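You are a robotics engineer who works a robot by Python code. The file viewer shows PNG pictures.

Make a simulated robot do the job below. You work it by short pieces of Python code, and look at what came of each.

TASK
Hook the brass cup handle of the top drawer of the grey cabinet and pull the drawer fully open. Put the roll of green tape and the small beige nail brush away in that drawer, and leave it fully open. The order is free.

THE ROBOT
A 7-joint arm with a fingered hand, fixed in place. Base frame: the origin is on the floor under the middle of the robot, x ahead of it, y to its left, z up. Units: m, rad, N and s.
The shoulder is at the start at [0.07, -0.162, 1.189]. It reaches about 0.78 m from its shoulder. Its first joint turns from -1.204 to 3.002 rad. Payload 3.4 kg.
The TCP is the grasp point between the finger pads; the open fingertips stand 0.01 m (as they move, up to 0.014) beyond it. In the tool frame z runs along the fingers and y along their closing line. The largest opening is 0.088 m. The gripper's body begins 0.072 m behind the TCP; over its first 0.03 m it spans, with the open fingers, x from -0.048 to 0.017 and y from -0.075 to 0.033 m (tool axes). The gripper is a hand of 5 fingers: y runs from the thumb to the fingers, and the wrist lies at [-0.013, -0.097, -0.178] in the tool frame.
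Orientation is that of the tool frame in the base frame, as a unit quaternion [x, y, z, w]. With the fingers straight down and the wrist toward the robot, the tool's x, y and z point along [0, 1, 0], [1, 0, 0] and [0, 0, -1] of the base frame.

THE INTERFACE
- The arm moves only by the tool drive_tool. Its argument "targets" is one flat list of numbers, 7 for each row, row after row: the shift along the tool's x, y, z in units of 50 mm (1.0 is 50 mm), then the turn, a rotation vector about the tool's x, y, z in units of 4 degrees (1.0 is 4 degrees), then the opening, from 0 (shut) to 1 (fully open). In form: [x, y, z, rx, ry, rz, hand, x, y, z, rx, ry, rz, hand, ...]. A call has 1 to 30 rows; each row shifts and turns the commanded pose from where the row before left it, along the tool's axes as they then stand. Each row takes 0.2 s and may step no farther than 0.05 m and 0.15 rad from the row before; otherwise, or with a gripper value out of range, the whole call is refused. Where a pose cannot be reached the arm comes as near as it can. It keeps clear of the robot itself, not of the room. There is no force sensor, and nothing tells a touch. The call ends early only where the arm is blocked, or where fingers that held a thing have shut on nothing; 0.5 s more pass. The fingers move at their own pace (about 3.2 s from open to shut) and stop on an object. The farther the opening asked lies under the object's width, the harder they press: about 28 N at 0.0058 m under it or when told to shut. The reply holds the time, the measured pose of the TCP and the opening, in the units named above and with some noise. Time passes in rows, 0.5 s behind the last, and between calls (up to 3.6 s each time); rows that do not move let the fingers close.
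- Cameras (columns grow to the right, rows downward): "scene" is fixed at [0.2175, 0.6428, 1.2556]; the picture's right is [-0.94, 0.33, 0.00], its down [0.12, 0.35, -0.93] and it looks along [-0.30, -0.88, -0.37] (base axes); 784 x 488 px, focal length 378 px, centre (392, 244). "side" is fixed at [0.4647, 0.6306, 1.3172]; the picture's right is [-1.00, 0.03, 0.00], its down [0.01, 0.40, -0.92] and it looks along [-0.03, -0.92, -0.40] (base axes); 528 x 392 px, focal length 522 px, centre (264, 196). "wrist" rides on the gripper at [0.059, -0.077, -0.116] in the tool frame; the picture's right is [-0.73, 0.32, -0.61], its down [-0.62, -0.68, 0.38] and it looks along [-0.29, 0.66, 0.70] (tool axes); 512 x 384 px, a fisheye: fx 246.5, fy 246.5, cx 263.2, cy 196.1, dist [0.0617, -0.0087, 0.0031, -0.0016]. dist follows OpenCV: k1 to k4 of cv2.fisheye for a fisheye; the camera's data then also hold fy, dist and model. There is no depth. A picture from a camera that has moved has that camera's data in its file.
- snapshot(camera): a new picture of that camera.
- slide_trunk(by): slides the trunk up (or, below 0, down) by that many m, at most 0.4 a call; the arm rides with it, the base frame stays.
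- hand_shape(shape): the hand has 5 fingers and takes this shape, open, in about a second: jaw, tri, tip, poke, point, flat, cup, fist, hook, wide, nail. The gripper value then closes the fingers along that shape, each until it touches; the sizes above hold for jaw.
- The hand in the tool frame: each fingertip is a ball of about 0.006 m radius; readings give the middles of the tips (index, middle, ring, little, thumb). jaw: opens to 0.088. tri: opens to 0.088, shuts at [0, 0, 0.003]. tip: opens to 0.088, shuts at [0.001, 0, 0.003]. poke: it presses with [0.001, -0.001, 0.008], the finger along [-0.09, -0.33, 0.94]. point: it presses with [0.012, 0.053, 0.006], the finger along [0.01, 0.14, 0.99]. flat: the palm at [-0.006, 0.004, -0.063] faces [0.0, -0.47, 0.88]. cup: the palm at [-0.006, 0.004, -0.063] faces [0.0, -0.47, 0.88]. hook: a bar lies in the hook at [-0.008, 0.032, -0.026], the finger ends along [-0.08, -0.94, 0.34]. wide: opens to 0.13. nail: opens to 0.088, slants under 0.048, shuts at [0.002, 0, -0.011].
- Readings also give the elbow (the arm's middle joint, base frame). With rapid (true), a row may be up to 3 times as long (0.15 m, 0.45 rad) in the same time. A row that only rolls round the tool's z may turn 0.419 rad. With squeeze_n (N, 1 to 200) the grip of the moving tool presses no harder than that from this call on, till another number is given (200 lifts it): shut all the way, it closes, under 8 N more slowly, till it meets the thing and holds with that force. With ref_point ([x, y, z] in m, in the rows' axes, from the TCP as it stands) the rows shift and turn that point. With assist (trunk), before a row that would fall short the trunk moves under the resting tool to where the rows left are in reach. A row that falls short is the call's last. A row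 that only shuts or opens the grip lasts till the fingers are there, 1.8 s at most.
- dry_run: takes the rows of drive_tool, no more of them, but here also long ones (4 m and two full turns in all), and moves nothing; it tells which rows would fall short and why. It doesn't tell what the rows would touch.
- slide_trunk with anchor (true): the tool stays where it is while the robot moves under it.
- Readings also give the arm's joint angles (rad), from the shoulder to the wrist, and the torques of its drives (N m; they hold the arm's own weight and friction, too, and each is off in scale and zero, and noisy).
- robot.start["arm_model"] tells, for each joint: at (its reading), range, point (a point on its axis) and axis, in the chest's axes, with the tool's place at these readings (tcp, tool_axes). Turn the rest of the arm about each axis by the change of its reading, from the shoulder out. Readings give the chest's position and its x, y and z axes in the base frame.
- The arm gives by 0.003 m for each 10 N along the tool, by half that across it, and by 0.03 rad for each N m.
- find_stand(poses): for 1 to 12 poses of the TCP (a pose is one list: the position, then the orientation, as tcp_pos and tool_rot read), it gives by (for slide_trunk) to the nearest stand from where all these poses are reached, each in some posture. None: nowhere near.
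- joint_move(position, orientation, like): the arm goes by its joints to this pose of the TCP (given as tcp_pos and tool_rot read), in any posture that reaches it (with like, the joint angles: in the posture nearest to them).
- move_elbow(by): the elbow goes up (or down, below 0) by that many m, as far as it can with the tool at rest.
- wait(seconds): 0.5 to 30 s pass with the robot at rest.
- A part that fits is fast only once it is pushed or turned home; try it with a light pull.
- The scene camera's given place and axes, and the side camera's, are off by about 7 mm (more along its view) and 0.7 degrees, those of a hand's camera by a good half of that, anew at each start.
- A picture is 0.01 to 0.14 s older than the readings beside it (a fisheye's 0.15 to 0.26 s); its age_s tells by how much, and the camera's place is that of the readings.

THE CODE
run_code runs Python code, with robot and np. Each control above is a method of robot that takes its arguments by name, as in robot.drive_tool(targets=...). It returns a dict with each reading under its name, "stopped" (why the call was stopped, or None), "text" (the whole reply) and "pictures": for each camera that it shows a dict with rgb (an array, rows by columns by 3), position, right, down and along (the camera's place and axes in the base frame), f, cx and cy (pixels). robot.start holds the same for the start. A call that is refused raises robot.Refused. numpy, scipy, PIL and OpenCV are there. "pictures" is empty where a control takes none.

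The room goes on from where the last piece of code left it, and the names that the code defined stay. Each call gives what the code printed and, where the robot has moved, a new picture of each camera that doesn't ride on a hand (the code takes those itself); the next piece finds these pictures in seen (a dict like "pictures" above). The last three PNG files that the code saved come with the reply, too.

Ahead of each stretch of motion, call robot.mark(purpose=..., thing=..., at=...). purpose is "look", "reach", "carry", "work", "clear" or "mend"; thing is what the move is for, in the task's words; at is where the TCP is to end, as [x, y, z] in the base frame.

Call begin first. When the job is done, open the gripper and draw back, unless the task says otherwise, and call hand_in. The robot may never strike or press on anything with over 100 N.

Request:
begin()

```text
The code runs in /workdir/runs/start0.
time_s: 0.0
tcp_pos: [0.4222, -0.3497, 1.0907]
tool_rot: [0.707, 0.708, 0.0, -0.002]
width: 0.0876
shape: jaw
fingertips: [[0.0053, 0.0495, 0.0014], [-0.009, 0.0499, 0.0031], [-0.0229, 0.0503, -0.0003], [-0.0361, 0.0481, -0.0166], [0.0004, -0.0502, 0.0015]]
joint angles: [0.726, 1.566, -0.419, 2.115, -1.754, 1.285, -2.571]
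joint torques: [4.56, 7.35, 5.11, -0.74, -0.02, -0.42, 0.06]
elbow: [0.0993, -0.4696, 1.1938]
trunk travel left (down, up): [-0.675, 0.265]
chest position: [0.0005, -0.003, 1.189]
chest axes: [[1.0, 0.0, -0.0001], [0.0, 1.0, 0.0024], [0.0001, -0.0024, 1.0]]
at 0 s; pictures: scene, side
```

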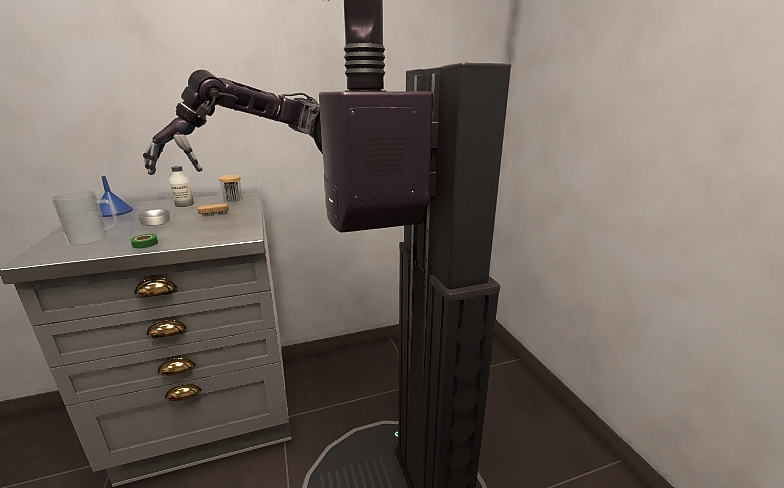

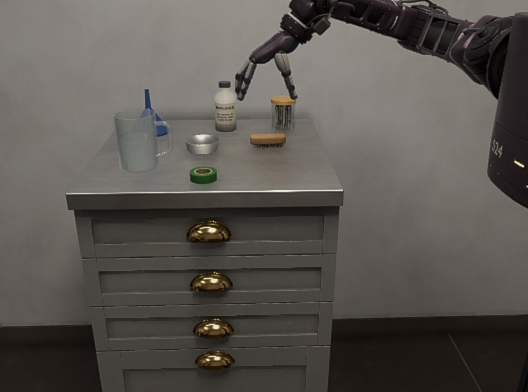

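```python
from PIL import Image
import cv2, json
s=robot.start
for k,v in s.items():
    if k=='pictures':
        for c,p in v.items():
            print(c,{a:(b if a!='rgb' else b.shape) for a,b in p.items()})
    else: print(k,v)
def save(p,name,box=None,sc=3):
    im=Image.fromarray(np.asarray(p['rgb']).astype(np.uint8))
    if box: im=im.crop(box)
    im=im.resize((int(im.width*sc),int(im.height*sc)),Image.LANCZOS); im.save(name)
save(s['pictures']['scene'],'a.png',(0,150,320,400),4)
save(s['pictures']['side'],'b.png',(50,60,370,310),4)
w=robot.snapshot(camera='wrist')
print(w['text'])
p=w['pictures']['wrist'];print({a:(b if a!='rgb' else b.shape) for a,b in p.items()})
save(p,'c.png',None,2)
```

```text
stopped None
text time_s: 0.0
tcp_pos: [0.4222, -0.3497, 1.0907]
tool_rot: [0.707, 0.708, 0.0, -0.002]
width: 0.0876
shape: jaw
fingertips: [[0.0053, 0.0495, 0.0014], [-0.009, 0.0499, 0.0031], [-0.0229, 0.0503, -0.0003], [-0.0361, 0.0481, -0.0166], [0.0004, -0.0502, 0.0015]]
joint angles: [0.726, 1.566, -0.419, 2.115, -1.754, 1.285, -2.571]
joint torques: [4.56, 7.35, 5.11, -0.74, -0.02, -0.42, 0.06]
elbow: [0.0993, -0.4696, 1.1938]
trunk travel left (down, up): [-0.675, 0.265]
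chest position: [0.0005, -0.003, 1.189]
chest axes: [[1.0, 0.0, -0.0001], [0.0, 1.0, 0.0024], [0.0001, -0.0024, 1.0]]
time_s 0.0
tcp_pos [0.4222, -0.3497, 1.0907]
tool_rot [0.707, 0.708, 0.0, -0.002]
width 0.0876
shape jaw
fingertips [[0.0053, 0.0495, 0.0014], [-0.009, 0.0499, 0.0031], [-0.0229, 0.0503, -0.0003], [-0.0361, 0.0481, -0.0166], [0.0004, -0.0502, 0.0015]]
joint angles [0.726, 1.566, -0.419, 2.115, -1.754, 1.285, -2.571]
joint torques [4.56, 7.35, 5.11, -0.74, -0.02, -0.42, 0.06]
elbow [0.0993, -0.4696, 1.1938]
trunk travel left (down, up) [-0.675, 0.265]
chest position [0.0005, -0.003, 1.189]
chest axes [[1.0, 0.0, -0.0001], [0.0, 1.0, 0.0024], [0.0001, -0.0024, 1.0]]
scene {'position': array([0.2175, 0.6428, 1.2556]), 'right': array([-0.9444,  0.3288,  0.    ]), 'down': array([ 0.123 ,  0.3533, -0.9274]), 'along': array([-0.3049, -0.8758, -0.3741]), 'f': 378.1, 'cx': 392.0, 'cy': 244.0, 'age_s': 0.028, 'rgb': (488, 784, 3)}
wrist {'position': array([ 0.3451, -0.292 ,  1.2067]), 'right': array([ 0.3245, -0.7267,  0.6055]), 'down': array([-0.6805, -0.624 , -0.3842]), 'along': array([ 0.657 , -0.2873, -0.697 ]), 'f': 246.5, 'cx': 263.2, 'cy': 196.1, 'fy': 246.5, 'dist': array([ 0.0617, -0.0087,  0.0031, -0.0016]), 'model': 'fisheye', 'age_s': 0.233, 'rgb': (384, 512, 3)}
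side {'position': array([0.4647, 0.6306, 1.3172]), 'right': array([-0.9995,  0.0301,  0.    ]), 'down': array([ 0.0121,  0.4009, -0.916 ]), 'along': array([-0.0276, -0.9156, -0.4011]), 'f': 521.6, 'cx': 264.0, 'cy': 196.0, 'age_s': 0.045, 'rgb': (392, 528, 3)}
arm_model {'at': [0.72588, 1.56626, -0.4187, 2.11482, -1.75458, 1.28439, -2.57157], 'range': [[-1.15192, 2.96706], [-0.40143, 2.56563], [-2.56563, 2.56563], [0.03491, 2.51327], [-2.86234, 2.86234], [-1.41372, 1.41372], [-3.00197, 3.00197]], 'point': [[0.0699, -0.0923, 0.0002], [0.0699, -0.1588, 0.0004], [0.0702, -0.2515, 0.0003], [0.098, -0.4677, 0.0087], [0.1801, -0.4486, 0.0348], [0.3247, -0.3564, 0.0808], [0.3578, -0.3565, 0.0369]], 'axis': [[0.0, -1.0, 0.0024], [-0.7478, -0.0016, -0.6639], [0.003, -1.0, -0.0009], [-0.3024, -0.0018, 0.9532], [0.8141, 0.5197, 0.2593], [-0.4322, 0.8403, -0.3273], [0.6021, -0.0013, -0.7984]], 'slides': [False, False, False, False, False, False, False], 'tcp': [0.4216, -0.3441, -0.097], 'tool_axes': [[-0.0016, 1.0, -0.0029], [1.0, 0.0016, 0.0004], [0.0004, -0.0029, -1.0]]}
taken
{'position': array([ 0.3451, -0.292 ,  1.2067]), 'right': array([ 0.3245, -0.7267,  0.6055]), 'down': array([-0.6805, -0.624 , -0.3842]), 'along': array([ 0.657 , -0.2873, -0.697 ]), 'f': 246.5, 'cx': 263.2, 'cy': 196.1, 'fy': 246.5, 'dist': array([ 0.0617, -0.0087,  0.0031, -0.0016]), 'model': 'fisheye', 'age_s': 0.233, 'rgb': (384, 512, 3)}
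at 0 s; pictures: a.png, b.png, c.png
```

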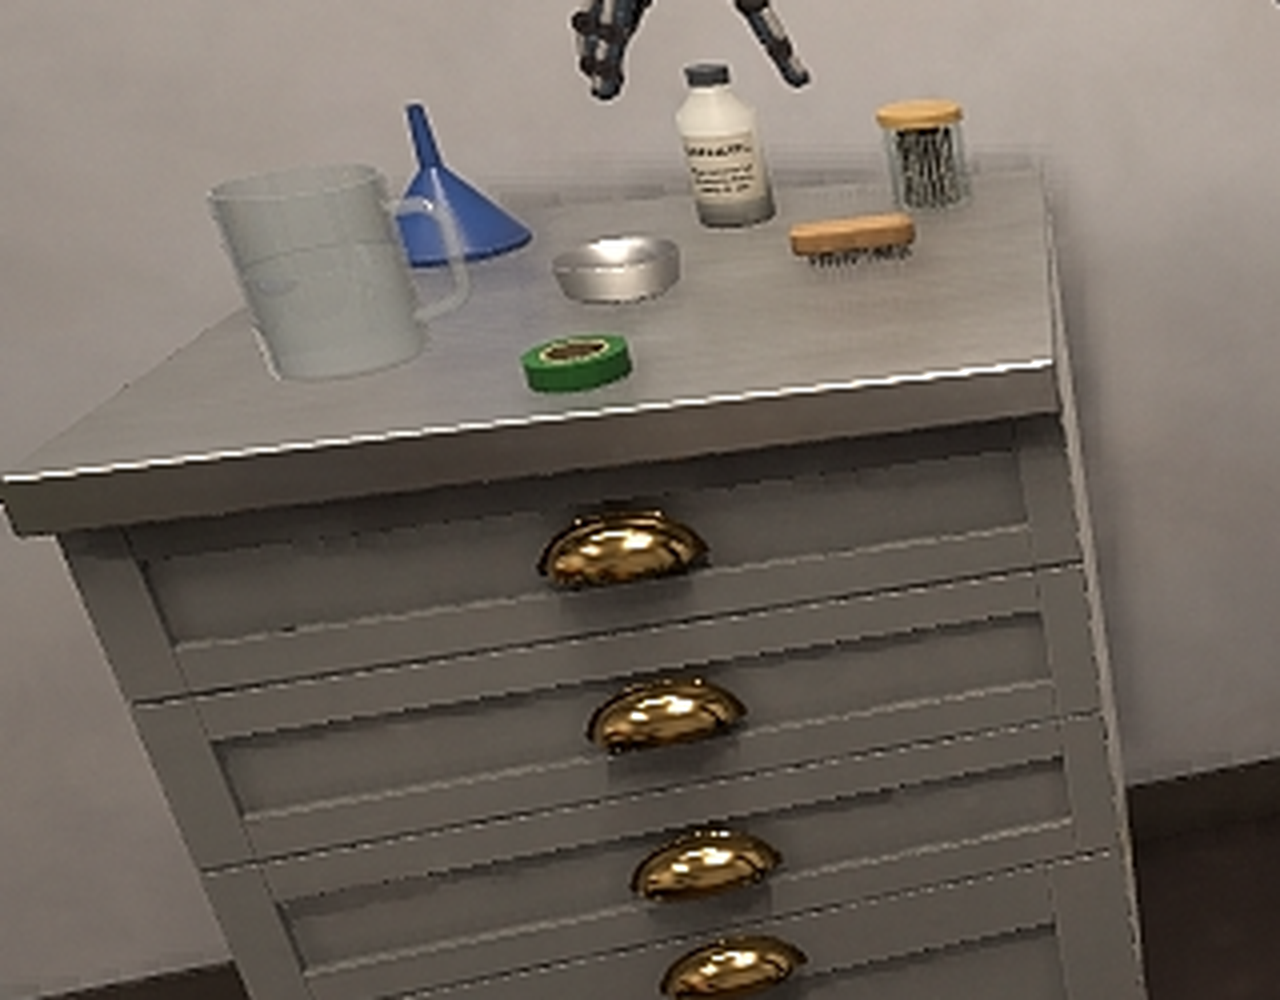

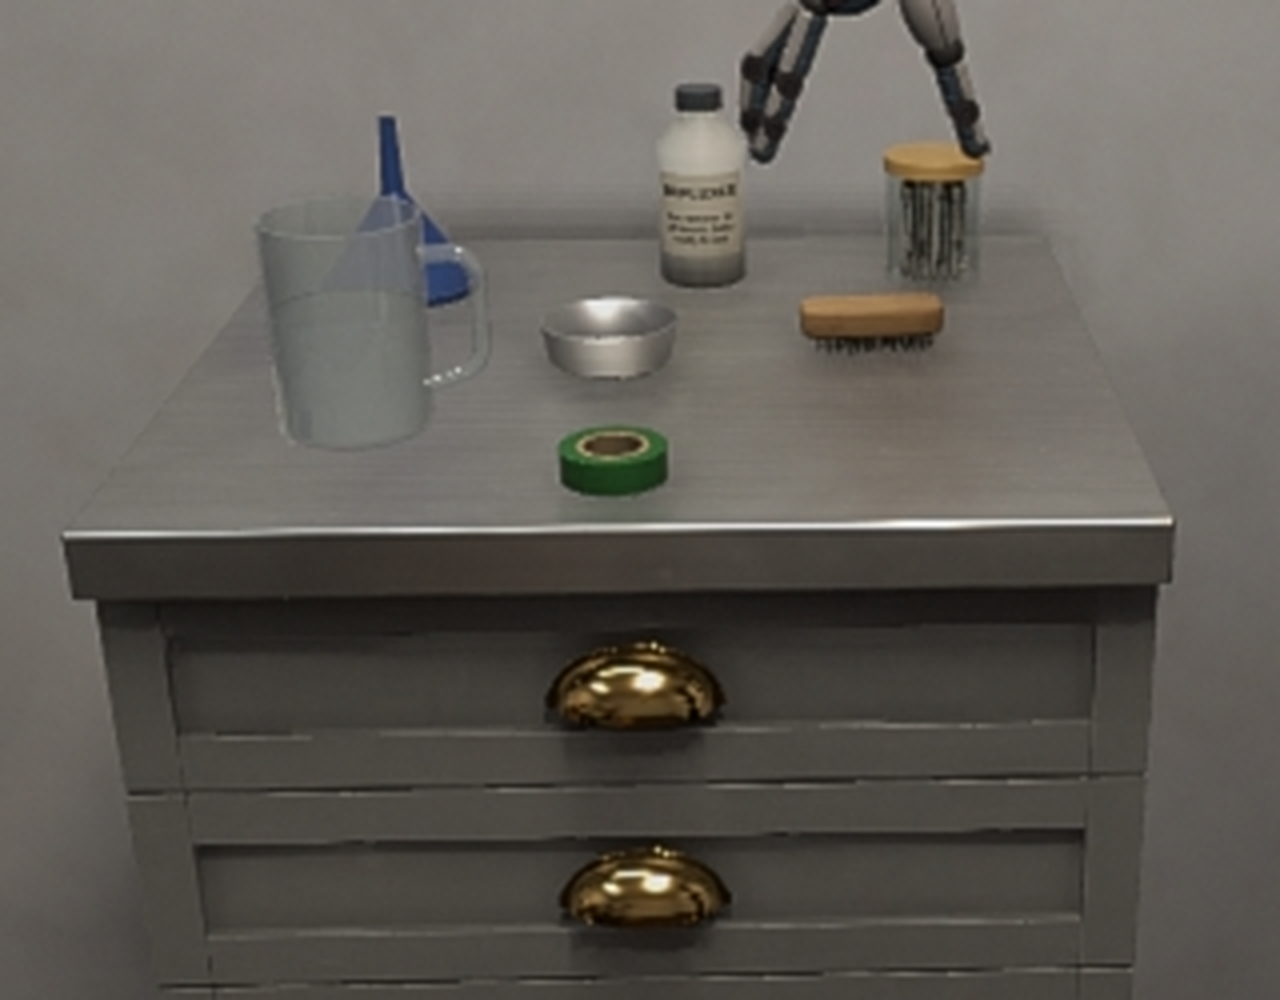

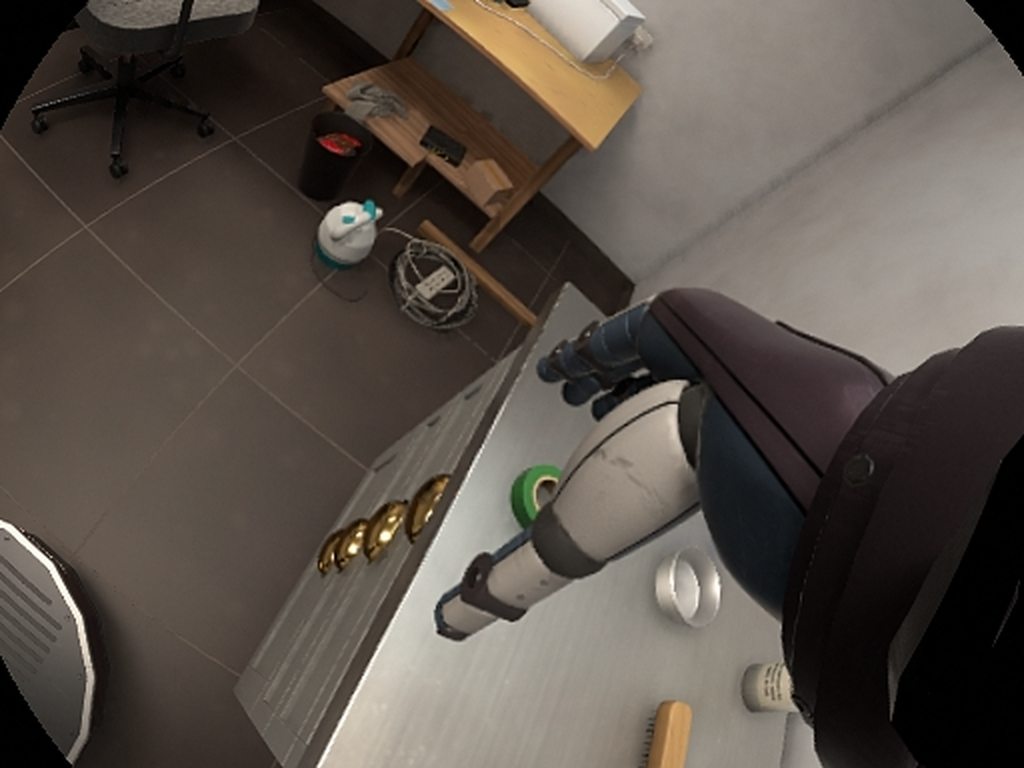

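```python
from scipy.spatial.transform import Rotation as Rot
from scipy.optimize import least_squares
np.set_printoptions(precision=4,suppress=True,linewidth=160)
P0=dict(s['pictures']); P0['wrist']=p
def ray(p,u,v):
    if p.get('model')=='fisheye':
        K=np.array([[p['f'],0,p['cx']],[0,p['fy'],p['cy']],[0,0,1.]])
        x=(u-p['cx'])/p['f'];y=(v-p['cy'])/p['fy'];td=np.hypot(x,y);t=td
        k=p['dist']
        for i in range(20): t=td/(1+k[0]*t**2+k[1]*t**4+k[2]*t**6+k[3]*t**8)
        d=np.array([np.sin(t)*x/td,np.sin(t)*y/td,np.cos(t)])
    else:
        d=np.array([(u-p['cx'])/p['f'],(v-p['cy'])/p['f'],1.])
    d=d[0]*np.array(p['right'])+d[1]*np.array(p['down'])+d[2]*np.array(p['along'])
    return np.array(p['position']),d/np.linalg.norm(d)
def proj(p,X):
    d=np.asarray(X,float)-p['position']
    x,y,z=d@p['right'],d@p['down'],d@p['along']
    if p.get('model')=='fisheye':
        r=np.hypot(x,y);t=np.arctan2(r,z);k=p['dist']
        td=t*(1+k[0]*t**2+k[1]*t**4+k[2]*t**6+k[3]*t**8)
        return np.stack([p['cx']+p['f']*td*x/r,p['cy']+p['fy']*td*y/r],-1)
    return np.stack([p['cx']+p['f']*x/z,p['cy']+p['f']*y/z],-1)
def tri(obs):
    A=np.zeros((3,3));b=np.zeros(3)
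    for p,u,v in obs:
        o,d=ray(p,u,v);M=np.eye(3)-np.outer(d,d);A+=M;b+=M@o
    X=np.linalg.solve(A,b)
    return X,[np.round(proj(p,X)-[u,v],1) for p,u,v in obs]
def onplane(p,u,v,ax,val):
    o,d=ray(p,u,v);return o+d*(val-o[ax])/d[ax]
sc,sd,wr=P0['scene'],P0['side'],P0['wrist']
A=lambda x,y:(sc,x/4,150+y/4)
B=lambda x,y:(sd,50+x/4,60+y/4)
C=lambda x,y:(wr,x/2,y/2)
for n,o in dict(
 cornerFL=[A(2,480),B(63,535),C(567,283)],
 cornerFR=[A(1053,364),B(1172,520)],
 cornerBR=[A(1042,170),B(1047,238)],
 tape=[A(576,349),B(612,443),C(548,497)],
 bowl=[A(616,254),B(609,318),C(694,586)],
 brushL=[A(793,232),B(802,305),C(676,703)],
 brushR=[A(912,222),B(942,300)],
 h1top=[A(620,505),B(637,645)],
 h1L=[A(540,575),B(547,713)],
 h1R=[A(710,555),B(726,710)],
 thumb=[A(797,75),B(977,145),C(452,625)],
 bottlebase=[A(737,226),B(704,286)],
 ).items():
    print(n,*tri(o))
```

```text
cornerFL [ 0.8471 -0.4207  0.867 ] [array([-12. ,   0.6]), array([7.7, 0.2]), array([0.1, 1.9])]
cornerFR [ 0.2362 -0.5377  0.8187] [array([-0., -0.]), array([-0. ,  0.1])]
cornerBR [ 0.2303 -1.2509  0.8022] [array([-0.1,  0.3]), array([ 0.1, -0.4])]
tape [ 0.5576 -0.4844  0.8914] [array([-8.5, -0.1]), array([5.5, 0.8]), array([-0.3,  4.2])]
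bowl [ 0.5742 -0.692   0.8986] [array([-7.7, -0.1]), array([5.2, 1.3]), array([0.7, 3.5])]
brushL [ 0.4471 -0.6973  0.9024] [array([-7.4,  0. ]), array([5. , 2.2]), array([1.6, 4.6])]
brushR [ 0.3527 -0.9066  0.8459] [array([ 0. , -0.3]), array([-0.1,  0.4])]
h1top [ 0.5687 -0.5906  0.7183] [array([-0.4,  1.8]), array([ 0.6, -2.1])]
h1L [ 0.628  -0.5747  0.6769] [array([-0.4,  1.5]), array([ 0.5, -1.7])]
h1R [ 0.5126 -0.5795  0.6729] [array([-0.2,  1. ]), array([ 0.3, -1.1])]
thumb [ 0.3689 -0.3523  1.0895] [array([-7.6, -1. ]), array([4.5, 1.8]), array([-1. , 14.4])]
bottlebase [ 0.5432 -1.1156  0.7994] [array([-0.1,  0.4]), array([ 0.1, -0.5])]
at 0 s; pictures: none, as the robot has not moved
```

```python
from PIL import ImageDraw
def avg(cam,n=6):
    ps=[robot.snapshot(camera=cam)['pictures'][cam] for i in range(n)]
    q=dict(ps[-1]);q['rgb']=np.mean([x['rgb'].astype(float) for x in ps],0)
    for k in ['position','right','down','along']: q[k]=np.mean([x[k] for x in ps],0)
    return q
sc,sd,wr=avg('scene'),avg('side'),avg('wrist')
def zoom(p,box,scale,pts=(),gain=1.0,grid=10):
    a=np.clip(255*(np.asarray(p['rgb'],float)/255)**(1/gain),0,255).astype(np.uint8)
    im=Image.fromarray(a).crop(box)
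    im=im.resize((int(im.width*scale),int(im.height*scale)),Image.BICUBIC)
    d=ImageDraw.Draw(im)
    for x in range((box[0]//grid+1)*grid,box[2],grid):
        X=(x-box[0])*scale; d.line([X,0,X,6],fill='yellow'); d.text((X+1,6),str(x),fill='yellow')
    for y in range((box[1]//grid+1)*grid,box[3],grid):
        Y=(y-box[1])*scale; d.line([0,Y,6,Y],fill='yellow'); d.text((7,Y-5),str(y),fill='yellow')
    for u,v in pts:
        X=(u-box[0])*scale;Y=(v-box[1])*scale
        d.ellipse([X-2,Y-2,X+2,Y+2],fill='red')
    return im
def side_by(ims,name):
    W=sum(i.width for i in ims);H=max(i.height for i in ims)
    o=Image.new('RGB',(W,H));x=0
    for i in ims:o.paste(i,(x,0));x+=i.width
    o.save(name)
R0=Rot.from_quat(s['tool_rot']);T0=np.array(s['tcp_pos'])
tips0=T0+R0.apply(s['fingertips'])
print(tips0)
for c in (sc,sd,wr):print(proj(c,tips0))
side_by([zoom(sc,(130,120,210,190),9,proj(sc,tips0),1.3),zoom(sd,(225,45,305,115),9,proj(sd,tips0),1.3)],'a.png')
zoom(wr,(100,120,420,384),4,proj(wr,tips0),1.3).save('b.png')
zoom(sc,(0,170,320,488),4,(),1.3).save('c.png')
```

```text
[[ 0.4717 -0.3443  1.0892]
 [ 0.4721 -0.3586  1.0874]
 [ 0.4725 -0.3725  1.0908]
 [ 0.4704 -0.3858  1.1071]
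 [ 0.372  -0.3494  1.0893]]
[[140.6304 171.3684]
 [142.2    170.9833]
 [143.1321 168.4316]
 [143.8719 160.3482]
 [190.07   168.1505]]
[[244.7403  99.5734]
 [244.5643  98.7453]
 [244.3452  95.3713]
 [245.347   85.5293]
 [297.237   98.5044]]
[[274.0569 184.7003]
 [286.2538 197.3809]
 [301.9222 206.6164]
 [328.7037 211.6848]
 [222.6572 319.0096]]
at 0 s; pictures: a.png, b.png, c.png
```

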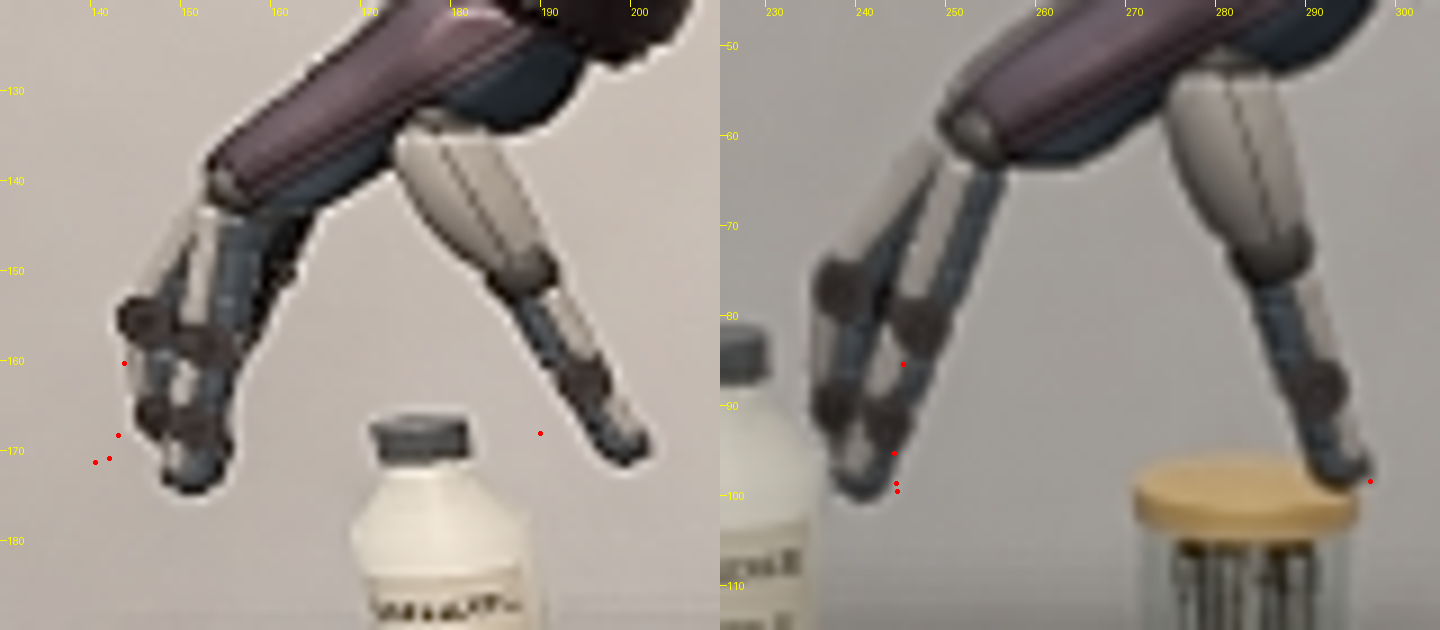

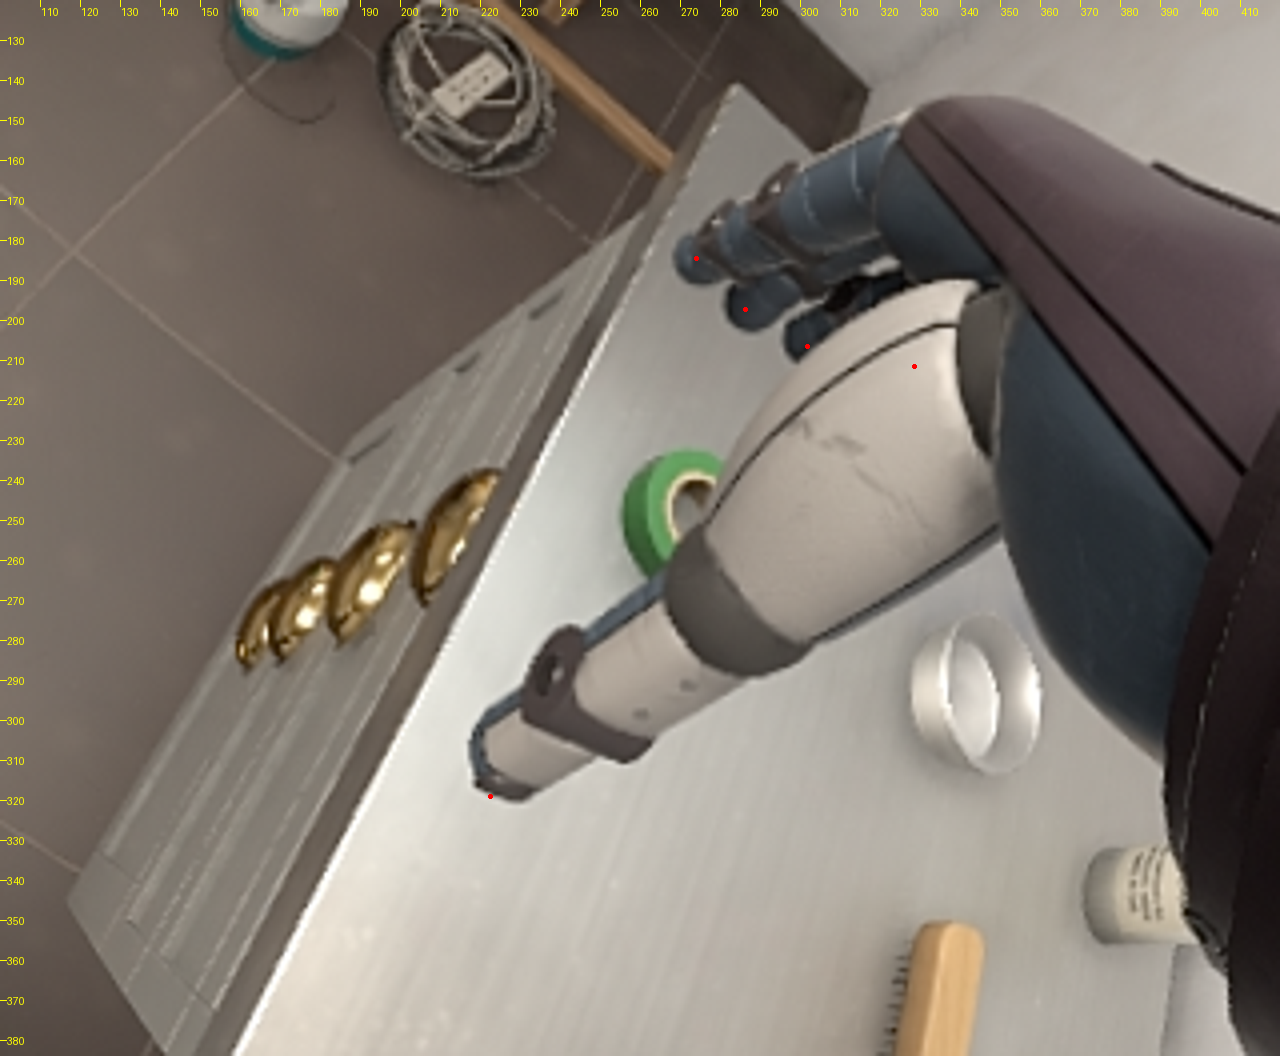

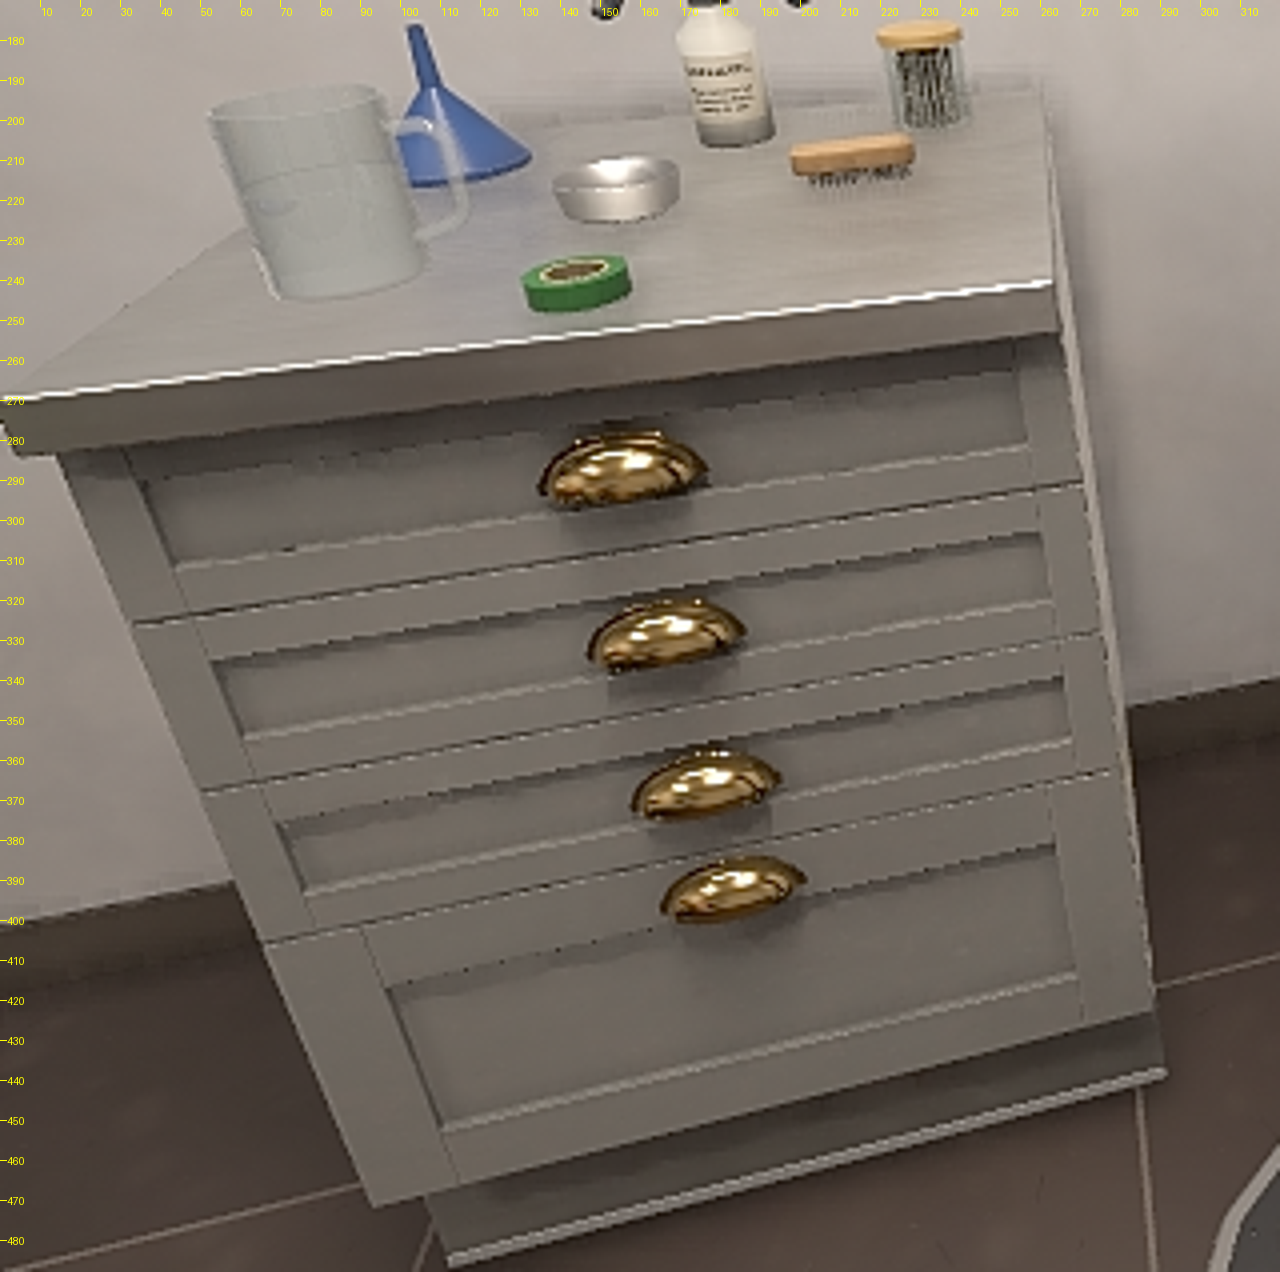

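```python
zoom(sd,(55,100,355,392),4.4,(),1.5).save('a.png')
side_by([zoom(sd,(175,205,245,305),9,(),1.5),zoom(sc,(125,260,195,350),9,(),1.5)],'b.png')
zoom(sc,(270,60,540,488),3,(),1.5).save('c.png')
```

```text
at 0 s; pictures: a.png, b.png, c.png
```

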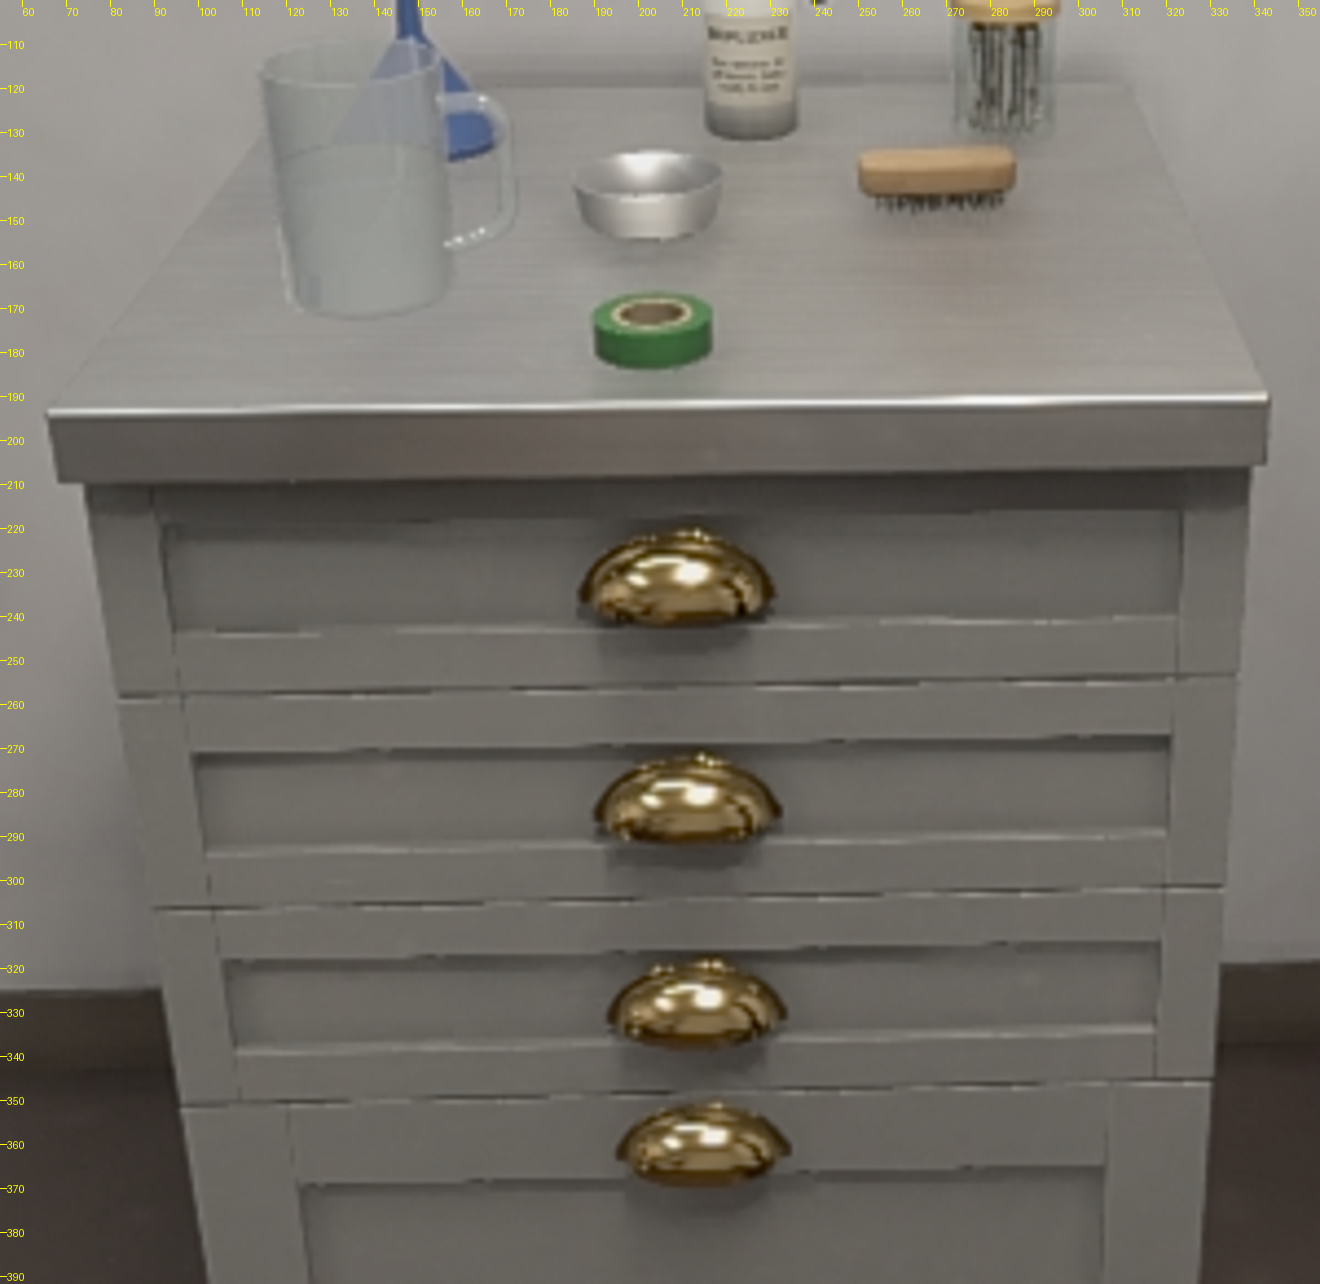

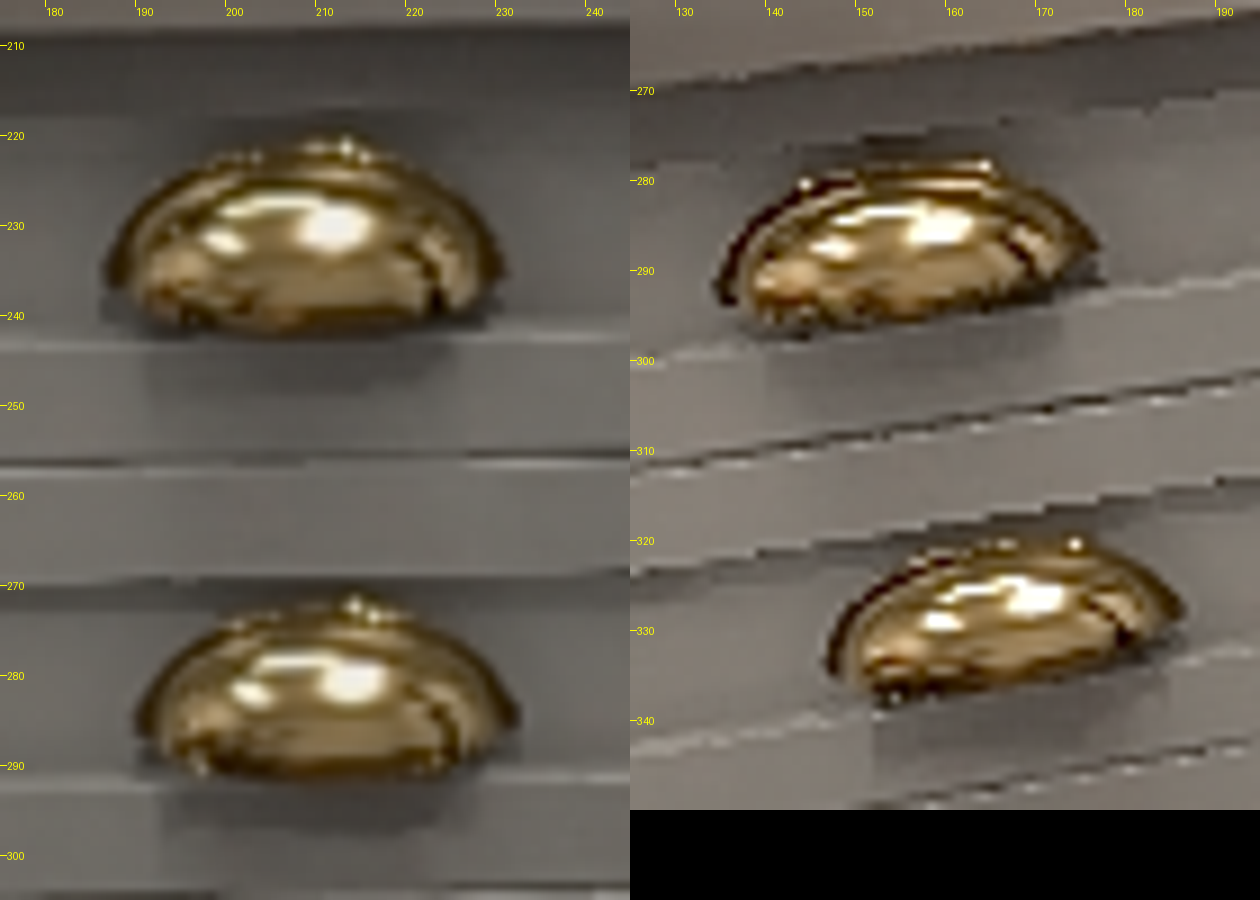

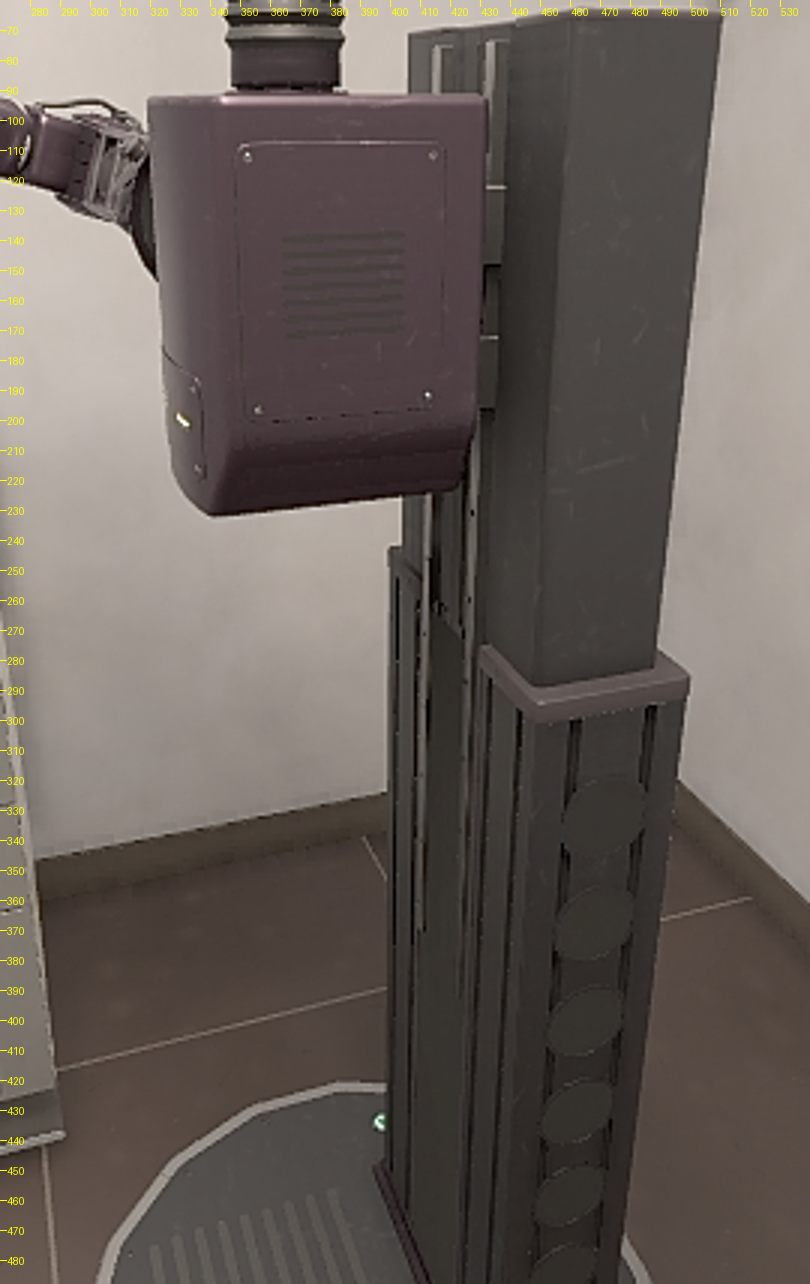

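```python
Sc=lambda x,y:('sc',x/4,170+y/4)
Sd=lambda x,y:('sd',55+x/4.4,100+y/4.4)
Wr=lambda x,y:('w0',100+x/4,120+y/4)
Hd=lambda x,y:('sd',175+x/9,205+y/9)
Hc=lambda x,y:('sc',125+(x-630)/9,260+y/9)
cams={'sc':sc,'sd':sd,'w0':wr}
init=dict(cx=.56,yf=-.45,yaw=0,W=.29,Wt=.3,yt=-.43,zt=.87,zb=.83,yb=-1.0,z1=.7,z2=.57,z3=.44,z4=.1,yp=-.5,Wp=.29,hw=.05,yh=-.45,h1=.75,h2=.62,h3=.49,h4=.4,
          tx=.56,ty=-.5,tz=.89,bx=.57,by=-.7,bz=.9)
def cab(g,a,y,z):
    c,s_=np.cos(g['yaw']),np.sin(g['yaw']);dy=y-g['yf']
    return np.array([g['cx']+c*a-s_*dy,g['yf']+s_*a+c*dy,z])
OBS=[
(lambda g:cab(g,g['Wt'],g['yt'],g['zt']),[Sd(47,410),Wr(737,84)],.6),
(lambda g:cab(g,g['Wt'],g['yt'],g['zb']),[Sd(59,483),Sc(17,456)],.6),
(lambda g:cab(g,-g['Wt'],g['yt'],g['zt']),[Sd(1270,396),Sc(1053,282)],.6),
(lambda g:cab(g,-g['Wt'],g['yt'],g['zb']),[Sd(1267,464),Sc(1058,331)],.6),
(lambda g:cab(g,-g['Wt'],g['yb'],g['zt']),[Sd(1127,84),Sc(1042,92)],1),
(lambda g:cab(g,g['W'],g['yf'],g['z1']),[Sd(118,697),Sc(134,626)],.5),
(lambda g:cab(g,-g['W'],g['yf'],g['z1']),[Sd(1238,675),Sc(1084,484)],.5),
(lambda g:cab(g,g['W'],g['yf'],g['z2']),[Sd(151,909),Sc(202,792)],.5),
(lambda g:cab(g,-g['W'],g['yf'],g['z2']),[Sd(1225,886),Sc(1100,633)],.6),
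(lambda g:cab(g,g['W'],g['yf'],g['z3']),[Sd(181,1107),Sc(265,945)],.5),
(lambda g:cab(g,-g['W'],g['yf'],g['z3']),[Sd(1213,1080),Sc(1117,771)],.8),
(lambda g:cab(g,g['W'],g['yf'],g['z4']),[Sc(374,1208),Wr(351,437)],.7),
(lambda g:cab(g,-g['W'],g['yf'],g['z4']),[Sc(1149,1011),Wr(67,902)],.7),
(lambda g:cab(g,g['Wp'],g['yp'],0),[Sc(451,1268)],.7),
(lambda g:cab(g,-g['Wp'],g['yp'],0),[Sc(1167,1078)],.7),
(lambda g:cab(g,g['hw'],g['yh'],g['h1']),[Hd(104,288),Hc(716,305)],.7),
(lambda g:cab(g,-g['hw'],g['yh'],g['h1']),[Hd(507,281),Hc(1102,248),Wr(424,606)],.7),
(lambda g:cab(g,g['hw'],g['yh'],g['h2']),[Hd(135,733),Hc(826,675),Wr(416,523)],.7),
(lambda g:cab(g,-g['hw'],g['yh'],g['h2']),[Hd(521,726),Hc(1188,615),Wr(339,646)],.7),
(lambda g:np.array([g['tx'],g['ty'],g['tz']]),[Sd(652,314),Sc(575,270),Wr(700,514)],.9),
(lambda g:np.array([g['bx'],g['by'],g['bz']]),[Sd(648,173),Sc(616,173),Wr(993,694)],.7),
(lambda g:tips0[4],[('sc',199.2,168.9),('sd',293.8,96.5)],.6),
(lambda g:tips0[4],[Wr(513,757)],3),
(lambda g:(tips0[0]+tips0[1])/2,[('sc',151.3,172),('sd',240.7,97.2)],.6),
(lambda g:tips0[0],[Wr(700,256)],1.5),(lambda g:tips0[1],[Wr(752,303)],1.5),(lambda g:tips0[2],[Wr(810,337)],1.5),
]
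def corr(p,d):
    q=dict(p);M=np.stack([p['right'],p['down'],p['along']],1)
    M2=M@Rot.from_rotvec(d[3:]).as_matrix()
    q['position']=p['position']+M@d[:3];q['right'],q['down'],q['along']=M2.T
    return q
LINES=[]
def fit(verbose=True):
    global G,D,CC
    keys=list(init)
    def unpack(x):
        g=dict(zip(keys,x[18:]));D={'sc':x[:6],'sd':x[6:12],'w':x[12:18]}
        return g,D,{k:corr(v,D['w' if k[0]=='w' else k[:2]]) for k,v in cams.items()}
    def res(x):
        g,D,cc=unpack(x);r=[]
        for f,obs,sg in OBS:
            X=f(g)
            for c,u,v in obs:r+=list((proj(cc[c],X)-[u,v])/sg)
        for f,obs,sg in LINES:
            X1,X2=f(g)
            for c,u,v in obs:
                o,d=ray(cc[c],u,v);n=np.cross(X1-o,X2-o);n/=np.linalg.norm(n)
                r.append(n@d*cc[c]['f']/sg)
        for k,m in(('sc',1),('sd',1),('w',.6)):
            r+=list(D[k]/(m*np.array([.006,.006,.01,.012,.012,.012])))
        return np.array(r)
    x0=np.r_[np.zeros(18),[init[k] for k in keys]]
    o=least_squares(res,x0,loss='soft_l1',f_scale=2)
    G,D,CC=unpack(o.x);sig=np.sqrt(np.diag(np.linalg.inv(o.jac.T@o.jac)))
    if verbose:
        print('rms',np.sqrt(np.mean(o.fun**2)),D)
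        print(', '.join(f'{k}={G[k]:.4f}±{e:.4f}' for k,e in zip(keys,sig[18:])))
        print(np.round(o.fun,1))
fit()
```

```text
Traceback (most recent call last):
  File "code5", line 72, in <module>
    fit()
    ~~~^^
  File "code5", line 67, in fit
    G,D,CC=unpack(o.x);sig=np.sqrt(np.diag(np.linalg.inv(o.jac.T@o.jac)))
                                           ~~~~~~~~~~~~~^^^^^^^^^^^^^^^
numpy.linalg.LinAlgError: Singular matrix
at 0 s; pictures: none, as the robot has not moved
```

```python
init.pop('h3');init.pop('h4');fit()
```

```text
rms 0.8052963267492665 {'sc': array([-0.0048,  0.001 , -0.0038,  0.0035, -0.0118, -0.0037]), 'sd': array([-0.0004,  0.0016,  0.0126,  0.    ,  0.0069,  0.0016]), 'w': array([-0.0007,  0.0008, -0.0133, -0.0024, -0.0077, -0.0039])}
cx=0.5507±0.0013, yf=-0.4489±0.0039, yaw=0.0015±0.0043, W=0.2977±0.0016, Wt=0.2975±0.0017, yt=-0.4135±0.0029, zt=0.8700±0.0018, zb=0.8325±0.0019, yb=-0.9901±0.0128, z1=0.6903±0.0025, z2=0.5553±0.0032, z3=0.4188±0.0039, z4=0.1504±0.0056, yp=-0.5112±0.0056, Wp=0.2996±0.0017, hw=0.0510±0.0006, yh=-0.4415±0.0027, h1=0.7466±0.0023, h2=0.6128±0.0029, tx=0.5601±0.0018, ty=-0.4830±0.0030, tz=0.8906±0.0024, bx=0.5767±0.0024, by=-0.6949±0.0058, bz=0.8990±0.0029
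[-0.3  0.7  0.1 -0.3 -0.4 -0.2  0.5 -0.  -0.  -0.4 -0.2 -0.  -0.7  0.1  0.5 -0.   0.1 -0.1  0.1 -0.  -0.1  0.2 -1.  -0.4 -0.1  0.8 -1.2 -0.2  0.4  0.2 -0.3
 -0.1 -0.3  0.1  0.8 -0.5  1.  -0.2  0.  -0.1 -0.5  0.3  1.2 -0.3  0.1 -0.2  0.7 -0.1  1.6  0.2  0.4 -0.4 -0.2 -0.1 -0.2  0.1  0.1 -0.3  0.8 -0.1 -0.  -0.3
 -1.   0.8  0.3  6.4 -0.2 -0.2  0.2 -0.2 -2.2 -1.3 -0.3 -0.3 -0.9 -0.  -1.   0.8  0.1 -0.2 -0.2  0.3  0.   0.   0.2  0.   0.5  0.5  0.4 -0.5 -0.2  0.5  0.5
 -0.2  0.2 -1.1  0.2  0.2  0.2 -0.2  0.8 -0.1 -0.3  0.  -0.2  0.2 -0.8  0.2 -0.4  0.3 -1.  -0.3 -0.1  0.3  1.3  0.   0.6  0.1 -0.2  0.2 -2.2 -0.3 -1.1 -0.5]
at 0 s; pictures: none, as the robot has not moved
```

```python
am=s['arm_model'];q0=np.array(am['at']);QR=np.array(am['range']);AP=np.array(am['point']);AX=np.array(am['axis']);AX/=np.linalg.norm(AX,axis=1)[:,None]
CH=np.array(s['chest position']);CA=np.array(s['chest axes']).T
def fk(q,dz=0,full=False):
    R=np.eye(3);t=np.zeros(3);pts=[]
    for i in range(7):
        pts.append(R@AP[i]+t)
        Ri=Rot.from_rotvec(AX[i]*(q[i]-q0[i])).as_matrix()
        t=t+R@(AP[i]-Ri@AP[i]);R=R@Ri
    w=lambda x:CH+[0,0,dz]+CA@x
    P=w(R@np.array(am['tcp'])+t);M=CA@R@np.array(am['tool_axes']).T
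    return (P,M,np.array([w(x) for x in pts])) if full else (P,M)
print(fk(q0,full=True))
def ik(P,R,qi,dz=0,w=0.003):
    def r(q):
        p,m=fk(q,dz);return np.r_[p-P,0.3*Rot.from_matrix(m@R.as_matrix().T).as_rotvec(),w*(q-qi)]
    o=least_squares(r,np.clip(qi,QR[:,0]+.03,QR[:,1]-.03),bounds=(QR[:,0]+.02,QR[:,1]-.02))
    return o.x,np.linalg.norm(o.fun[:6])
def Rhook(tilt):  # tilt>0: tool z raised above horizontal
    return Rot.from_euler('x',-tilt,degrees=True)*Rot.from_matrix(np.array([[-1,0,0],[0,0,-1],[0,-1,0]]).T)
print(Rhook(20).apply([-0.08,-.94,.34]),Rhook(20).apply([0,0,1]))
rng=np.random.default_rng(0)
for tilt in(0,10,20):
  R=Rhook(tilt)
  print(tilt,robot.find_stand(poses=[[.535,y,.775]+list(R.as_quat()) for y in(-.44,-.3,-.15,0,.05)]))
  for y in(-.44,0.0):
    sols=[]
    for k in range(14):
        qi=q0 if k==0 else rng.uniform(QR[:,0],QR[:,1])
        q,e=ik(np.array([.535,y,.775]),R,qi,w=0.0005)
        if e<1e-3: print('  ',y,k,np.round(q,2),np.round(fk(q,full=True)[2][3],2))
```

```text
(array([ 0.4221, -0.3469,  1.0911]), array([[-0.0016,  1.    ,  0.0003],
       [ 1.    ,  0.0016, -0.0005],
       [-0.0005,  0.0003, -1.    ]]), array([[ 0.0704, -0.0953,  1.189 ],
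       [ 0.0704, -0.1618,  1.189 ],
       [ 0.0707, -0.2545,  1.1887],
       [ 0.0985, -0.4707,  1.1966],
       [ 0.1806, -0.4517,  1.2227],
       [ 0.3252, -0.3596,  1.2689],
       [ 0.3583, -0.3596,  1.225 ]]))
[0.08   0.002  0.9996] [ 0.     -0.9397  0.342 ]
0 {'stopped': None, 'text': 'by: None', 'by': None, 'pictures': {}}
10 {'stopped': None, 'text': 'by: None', 'by': None, 'pictures': {}}
20 {'stopped': None, 'text': 'by: None', 'by': None, 'pictures': {}}
at 0 s; pictures: scene, side
```

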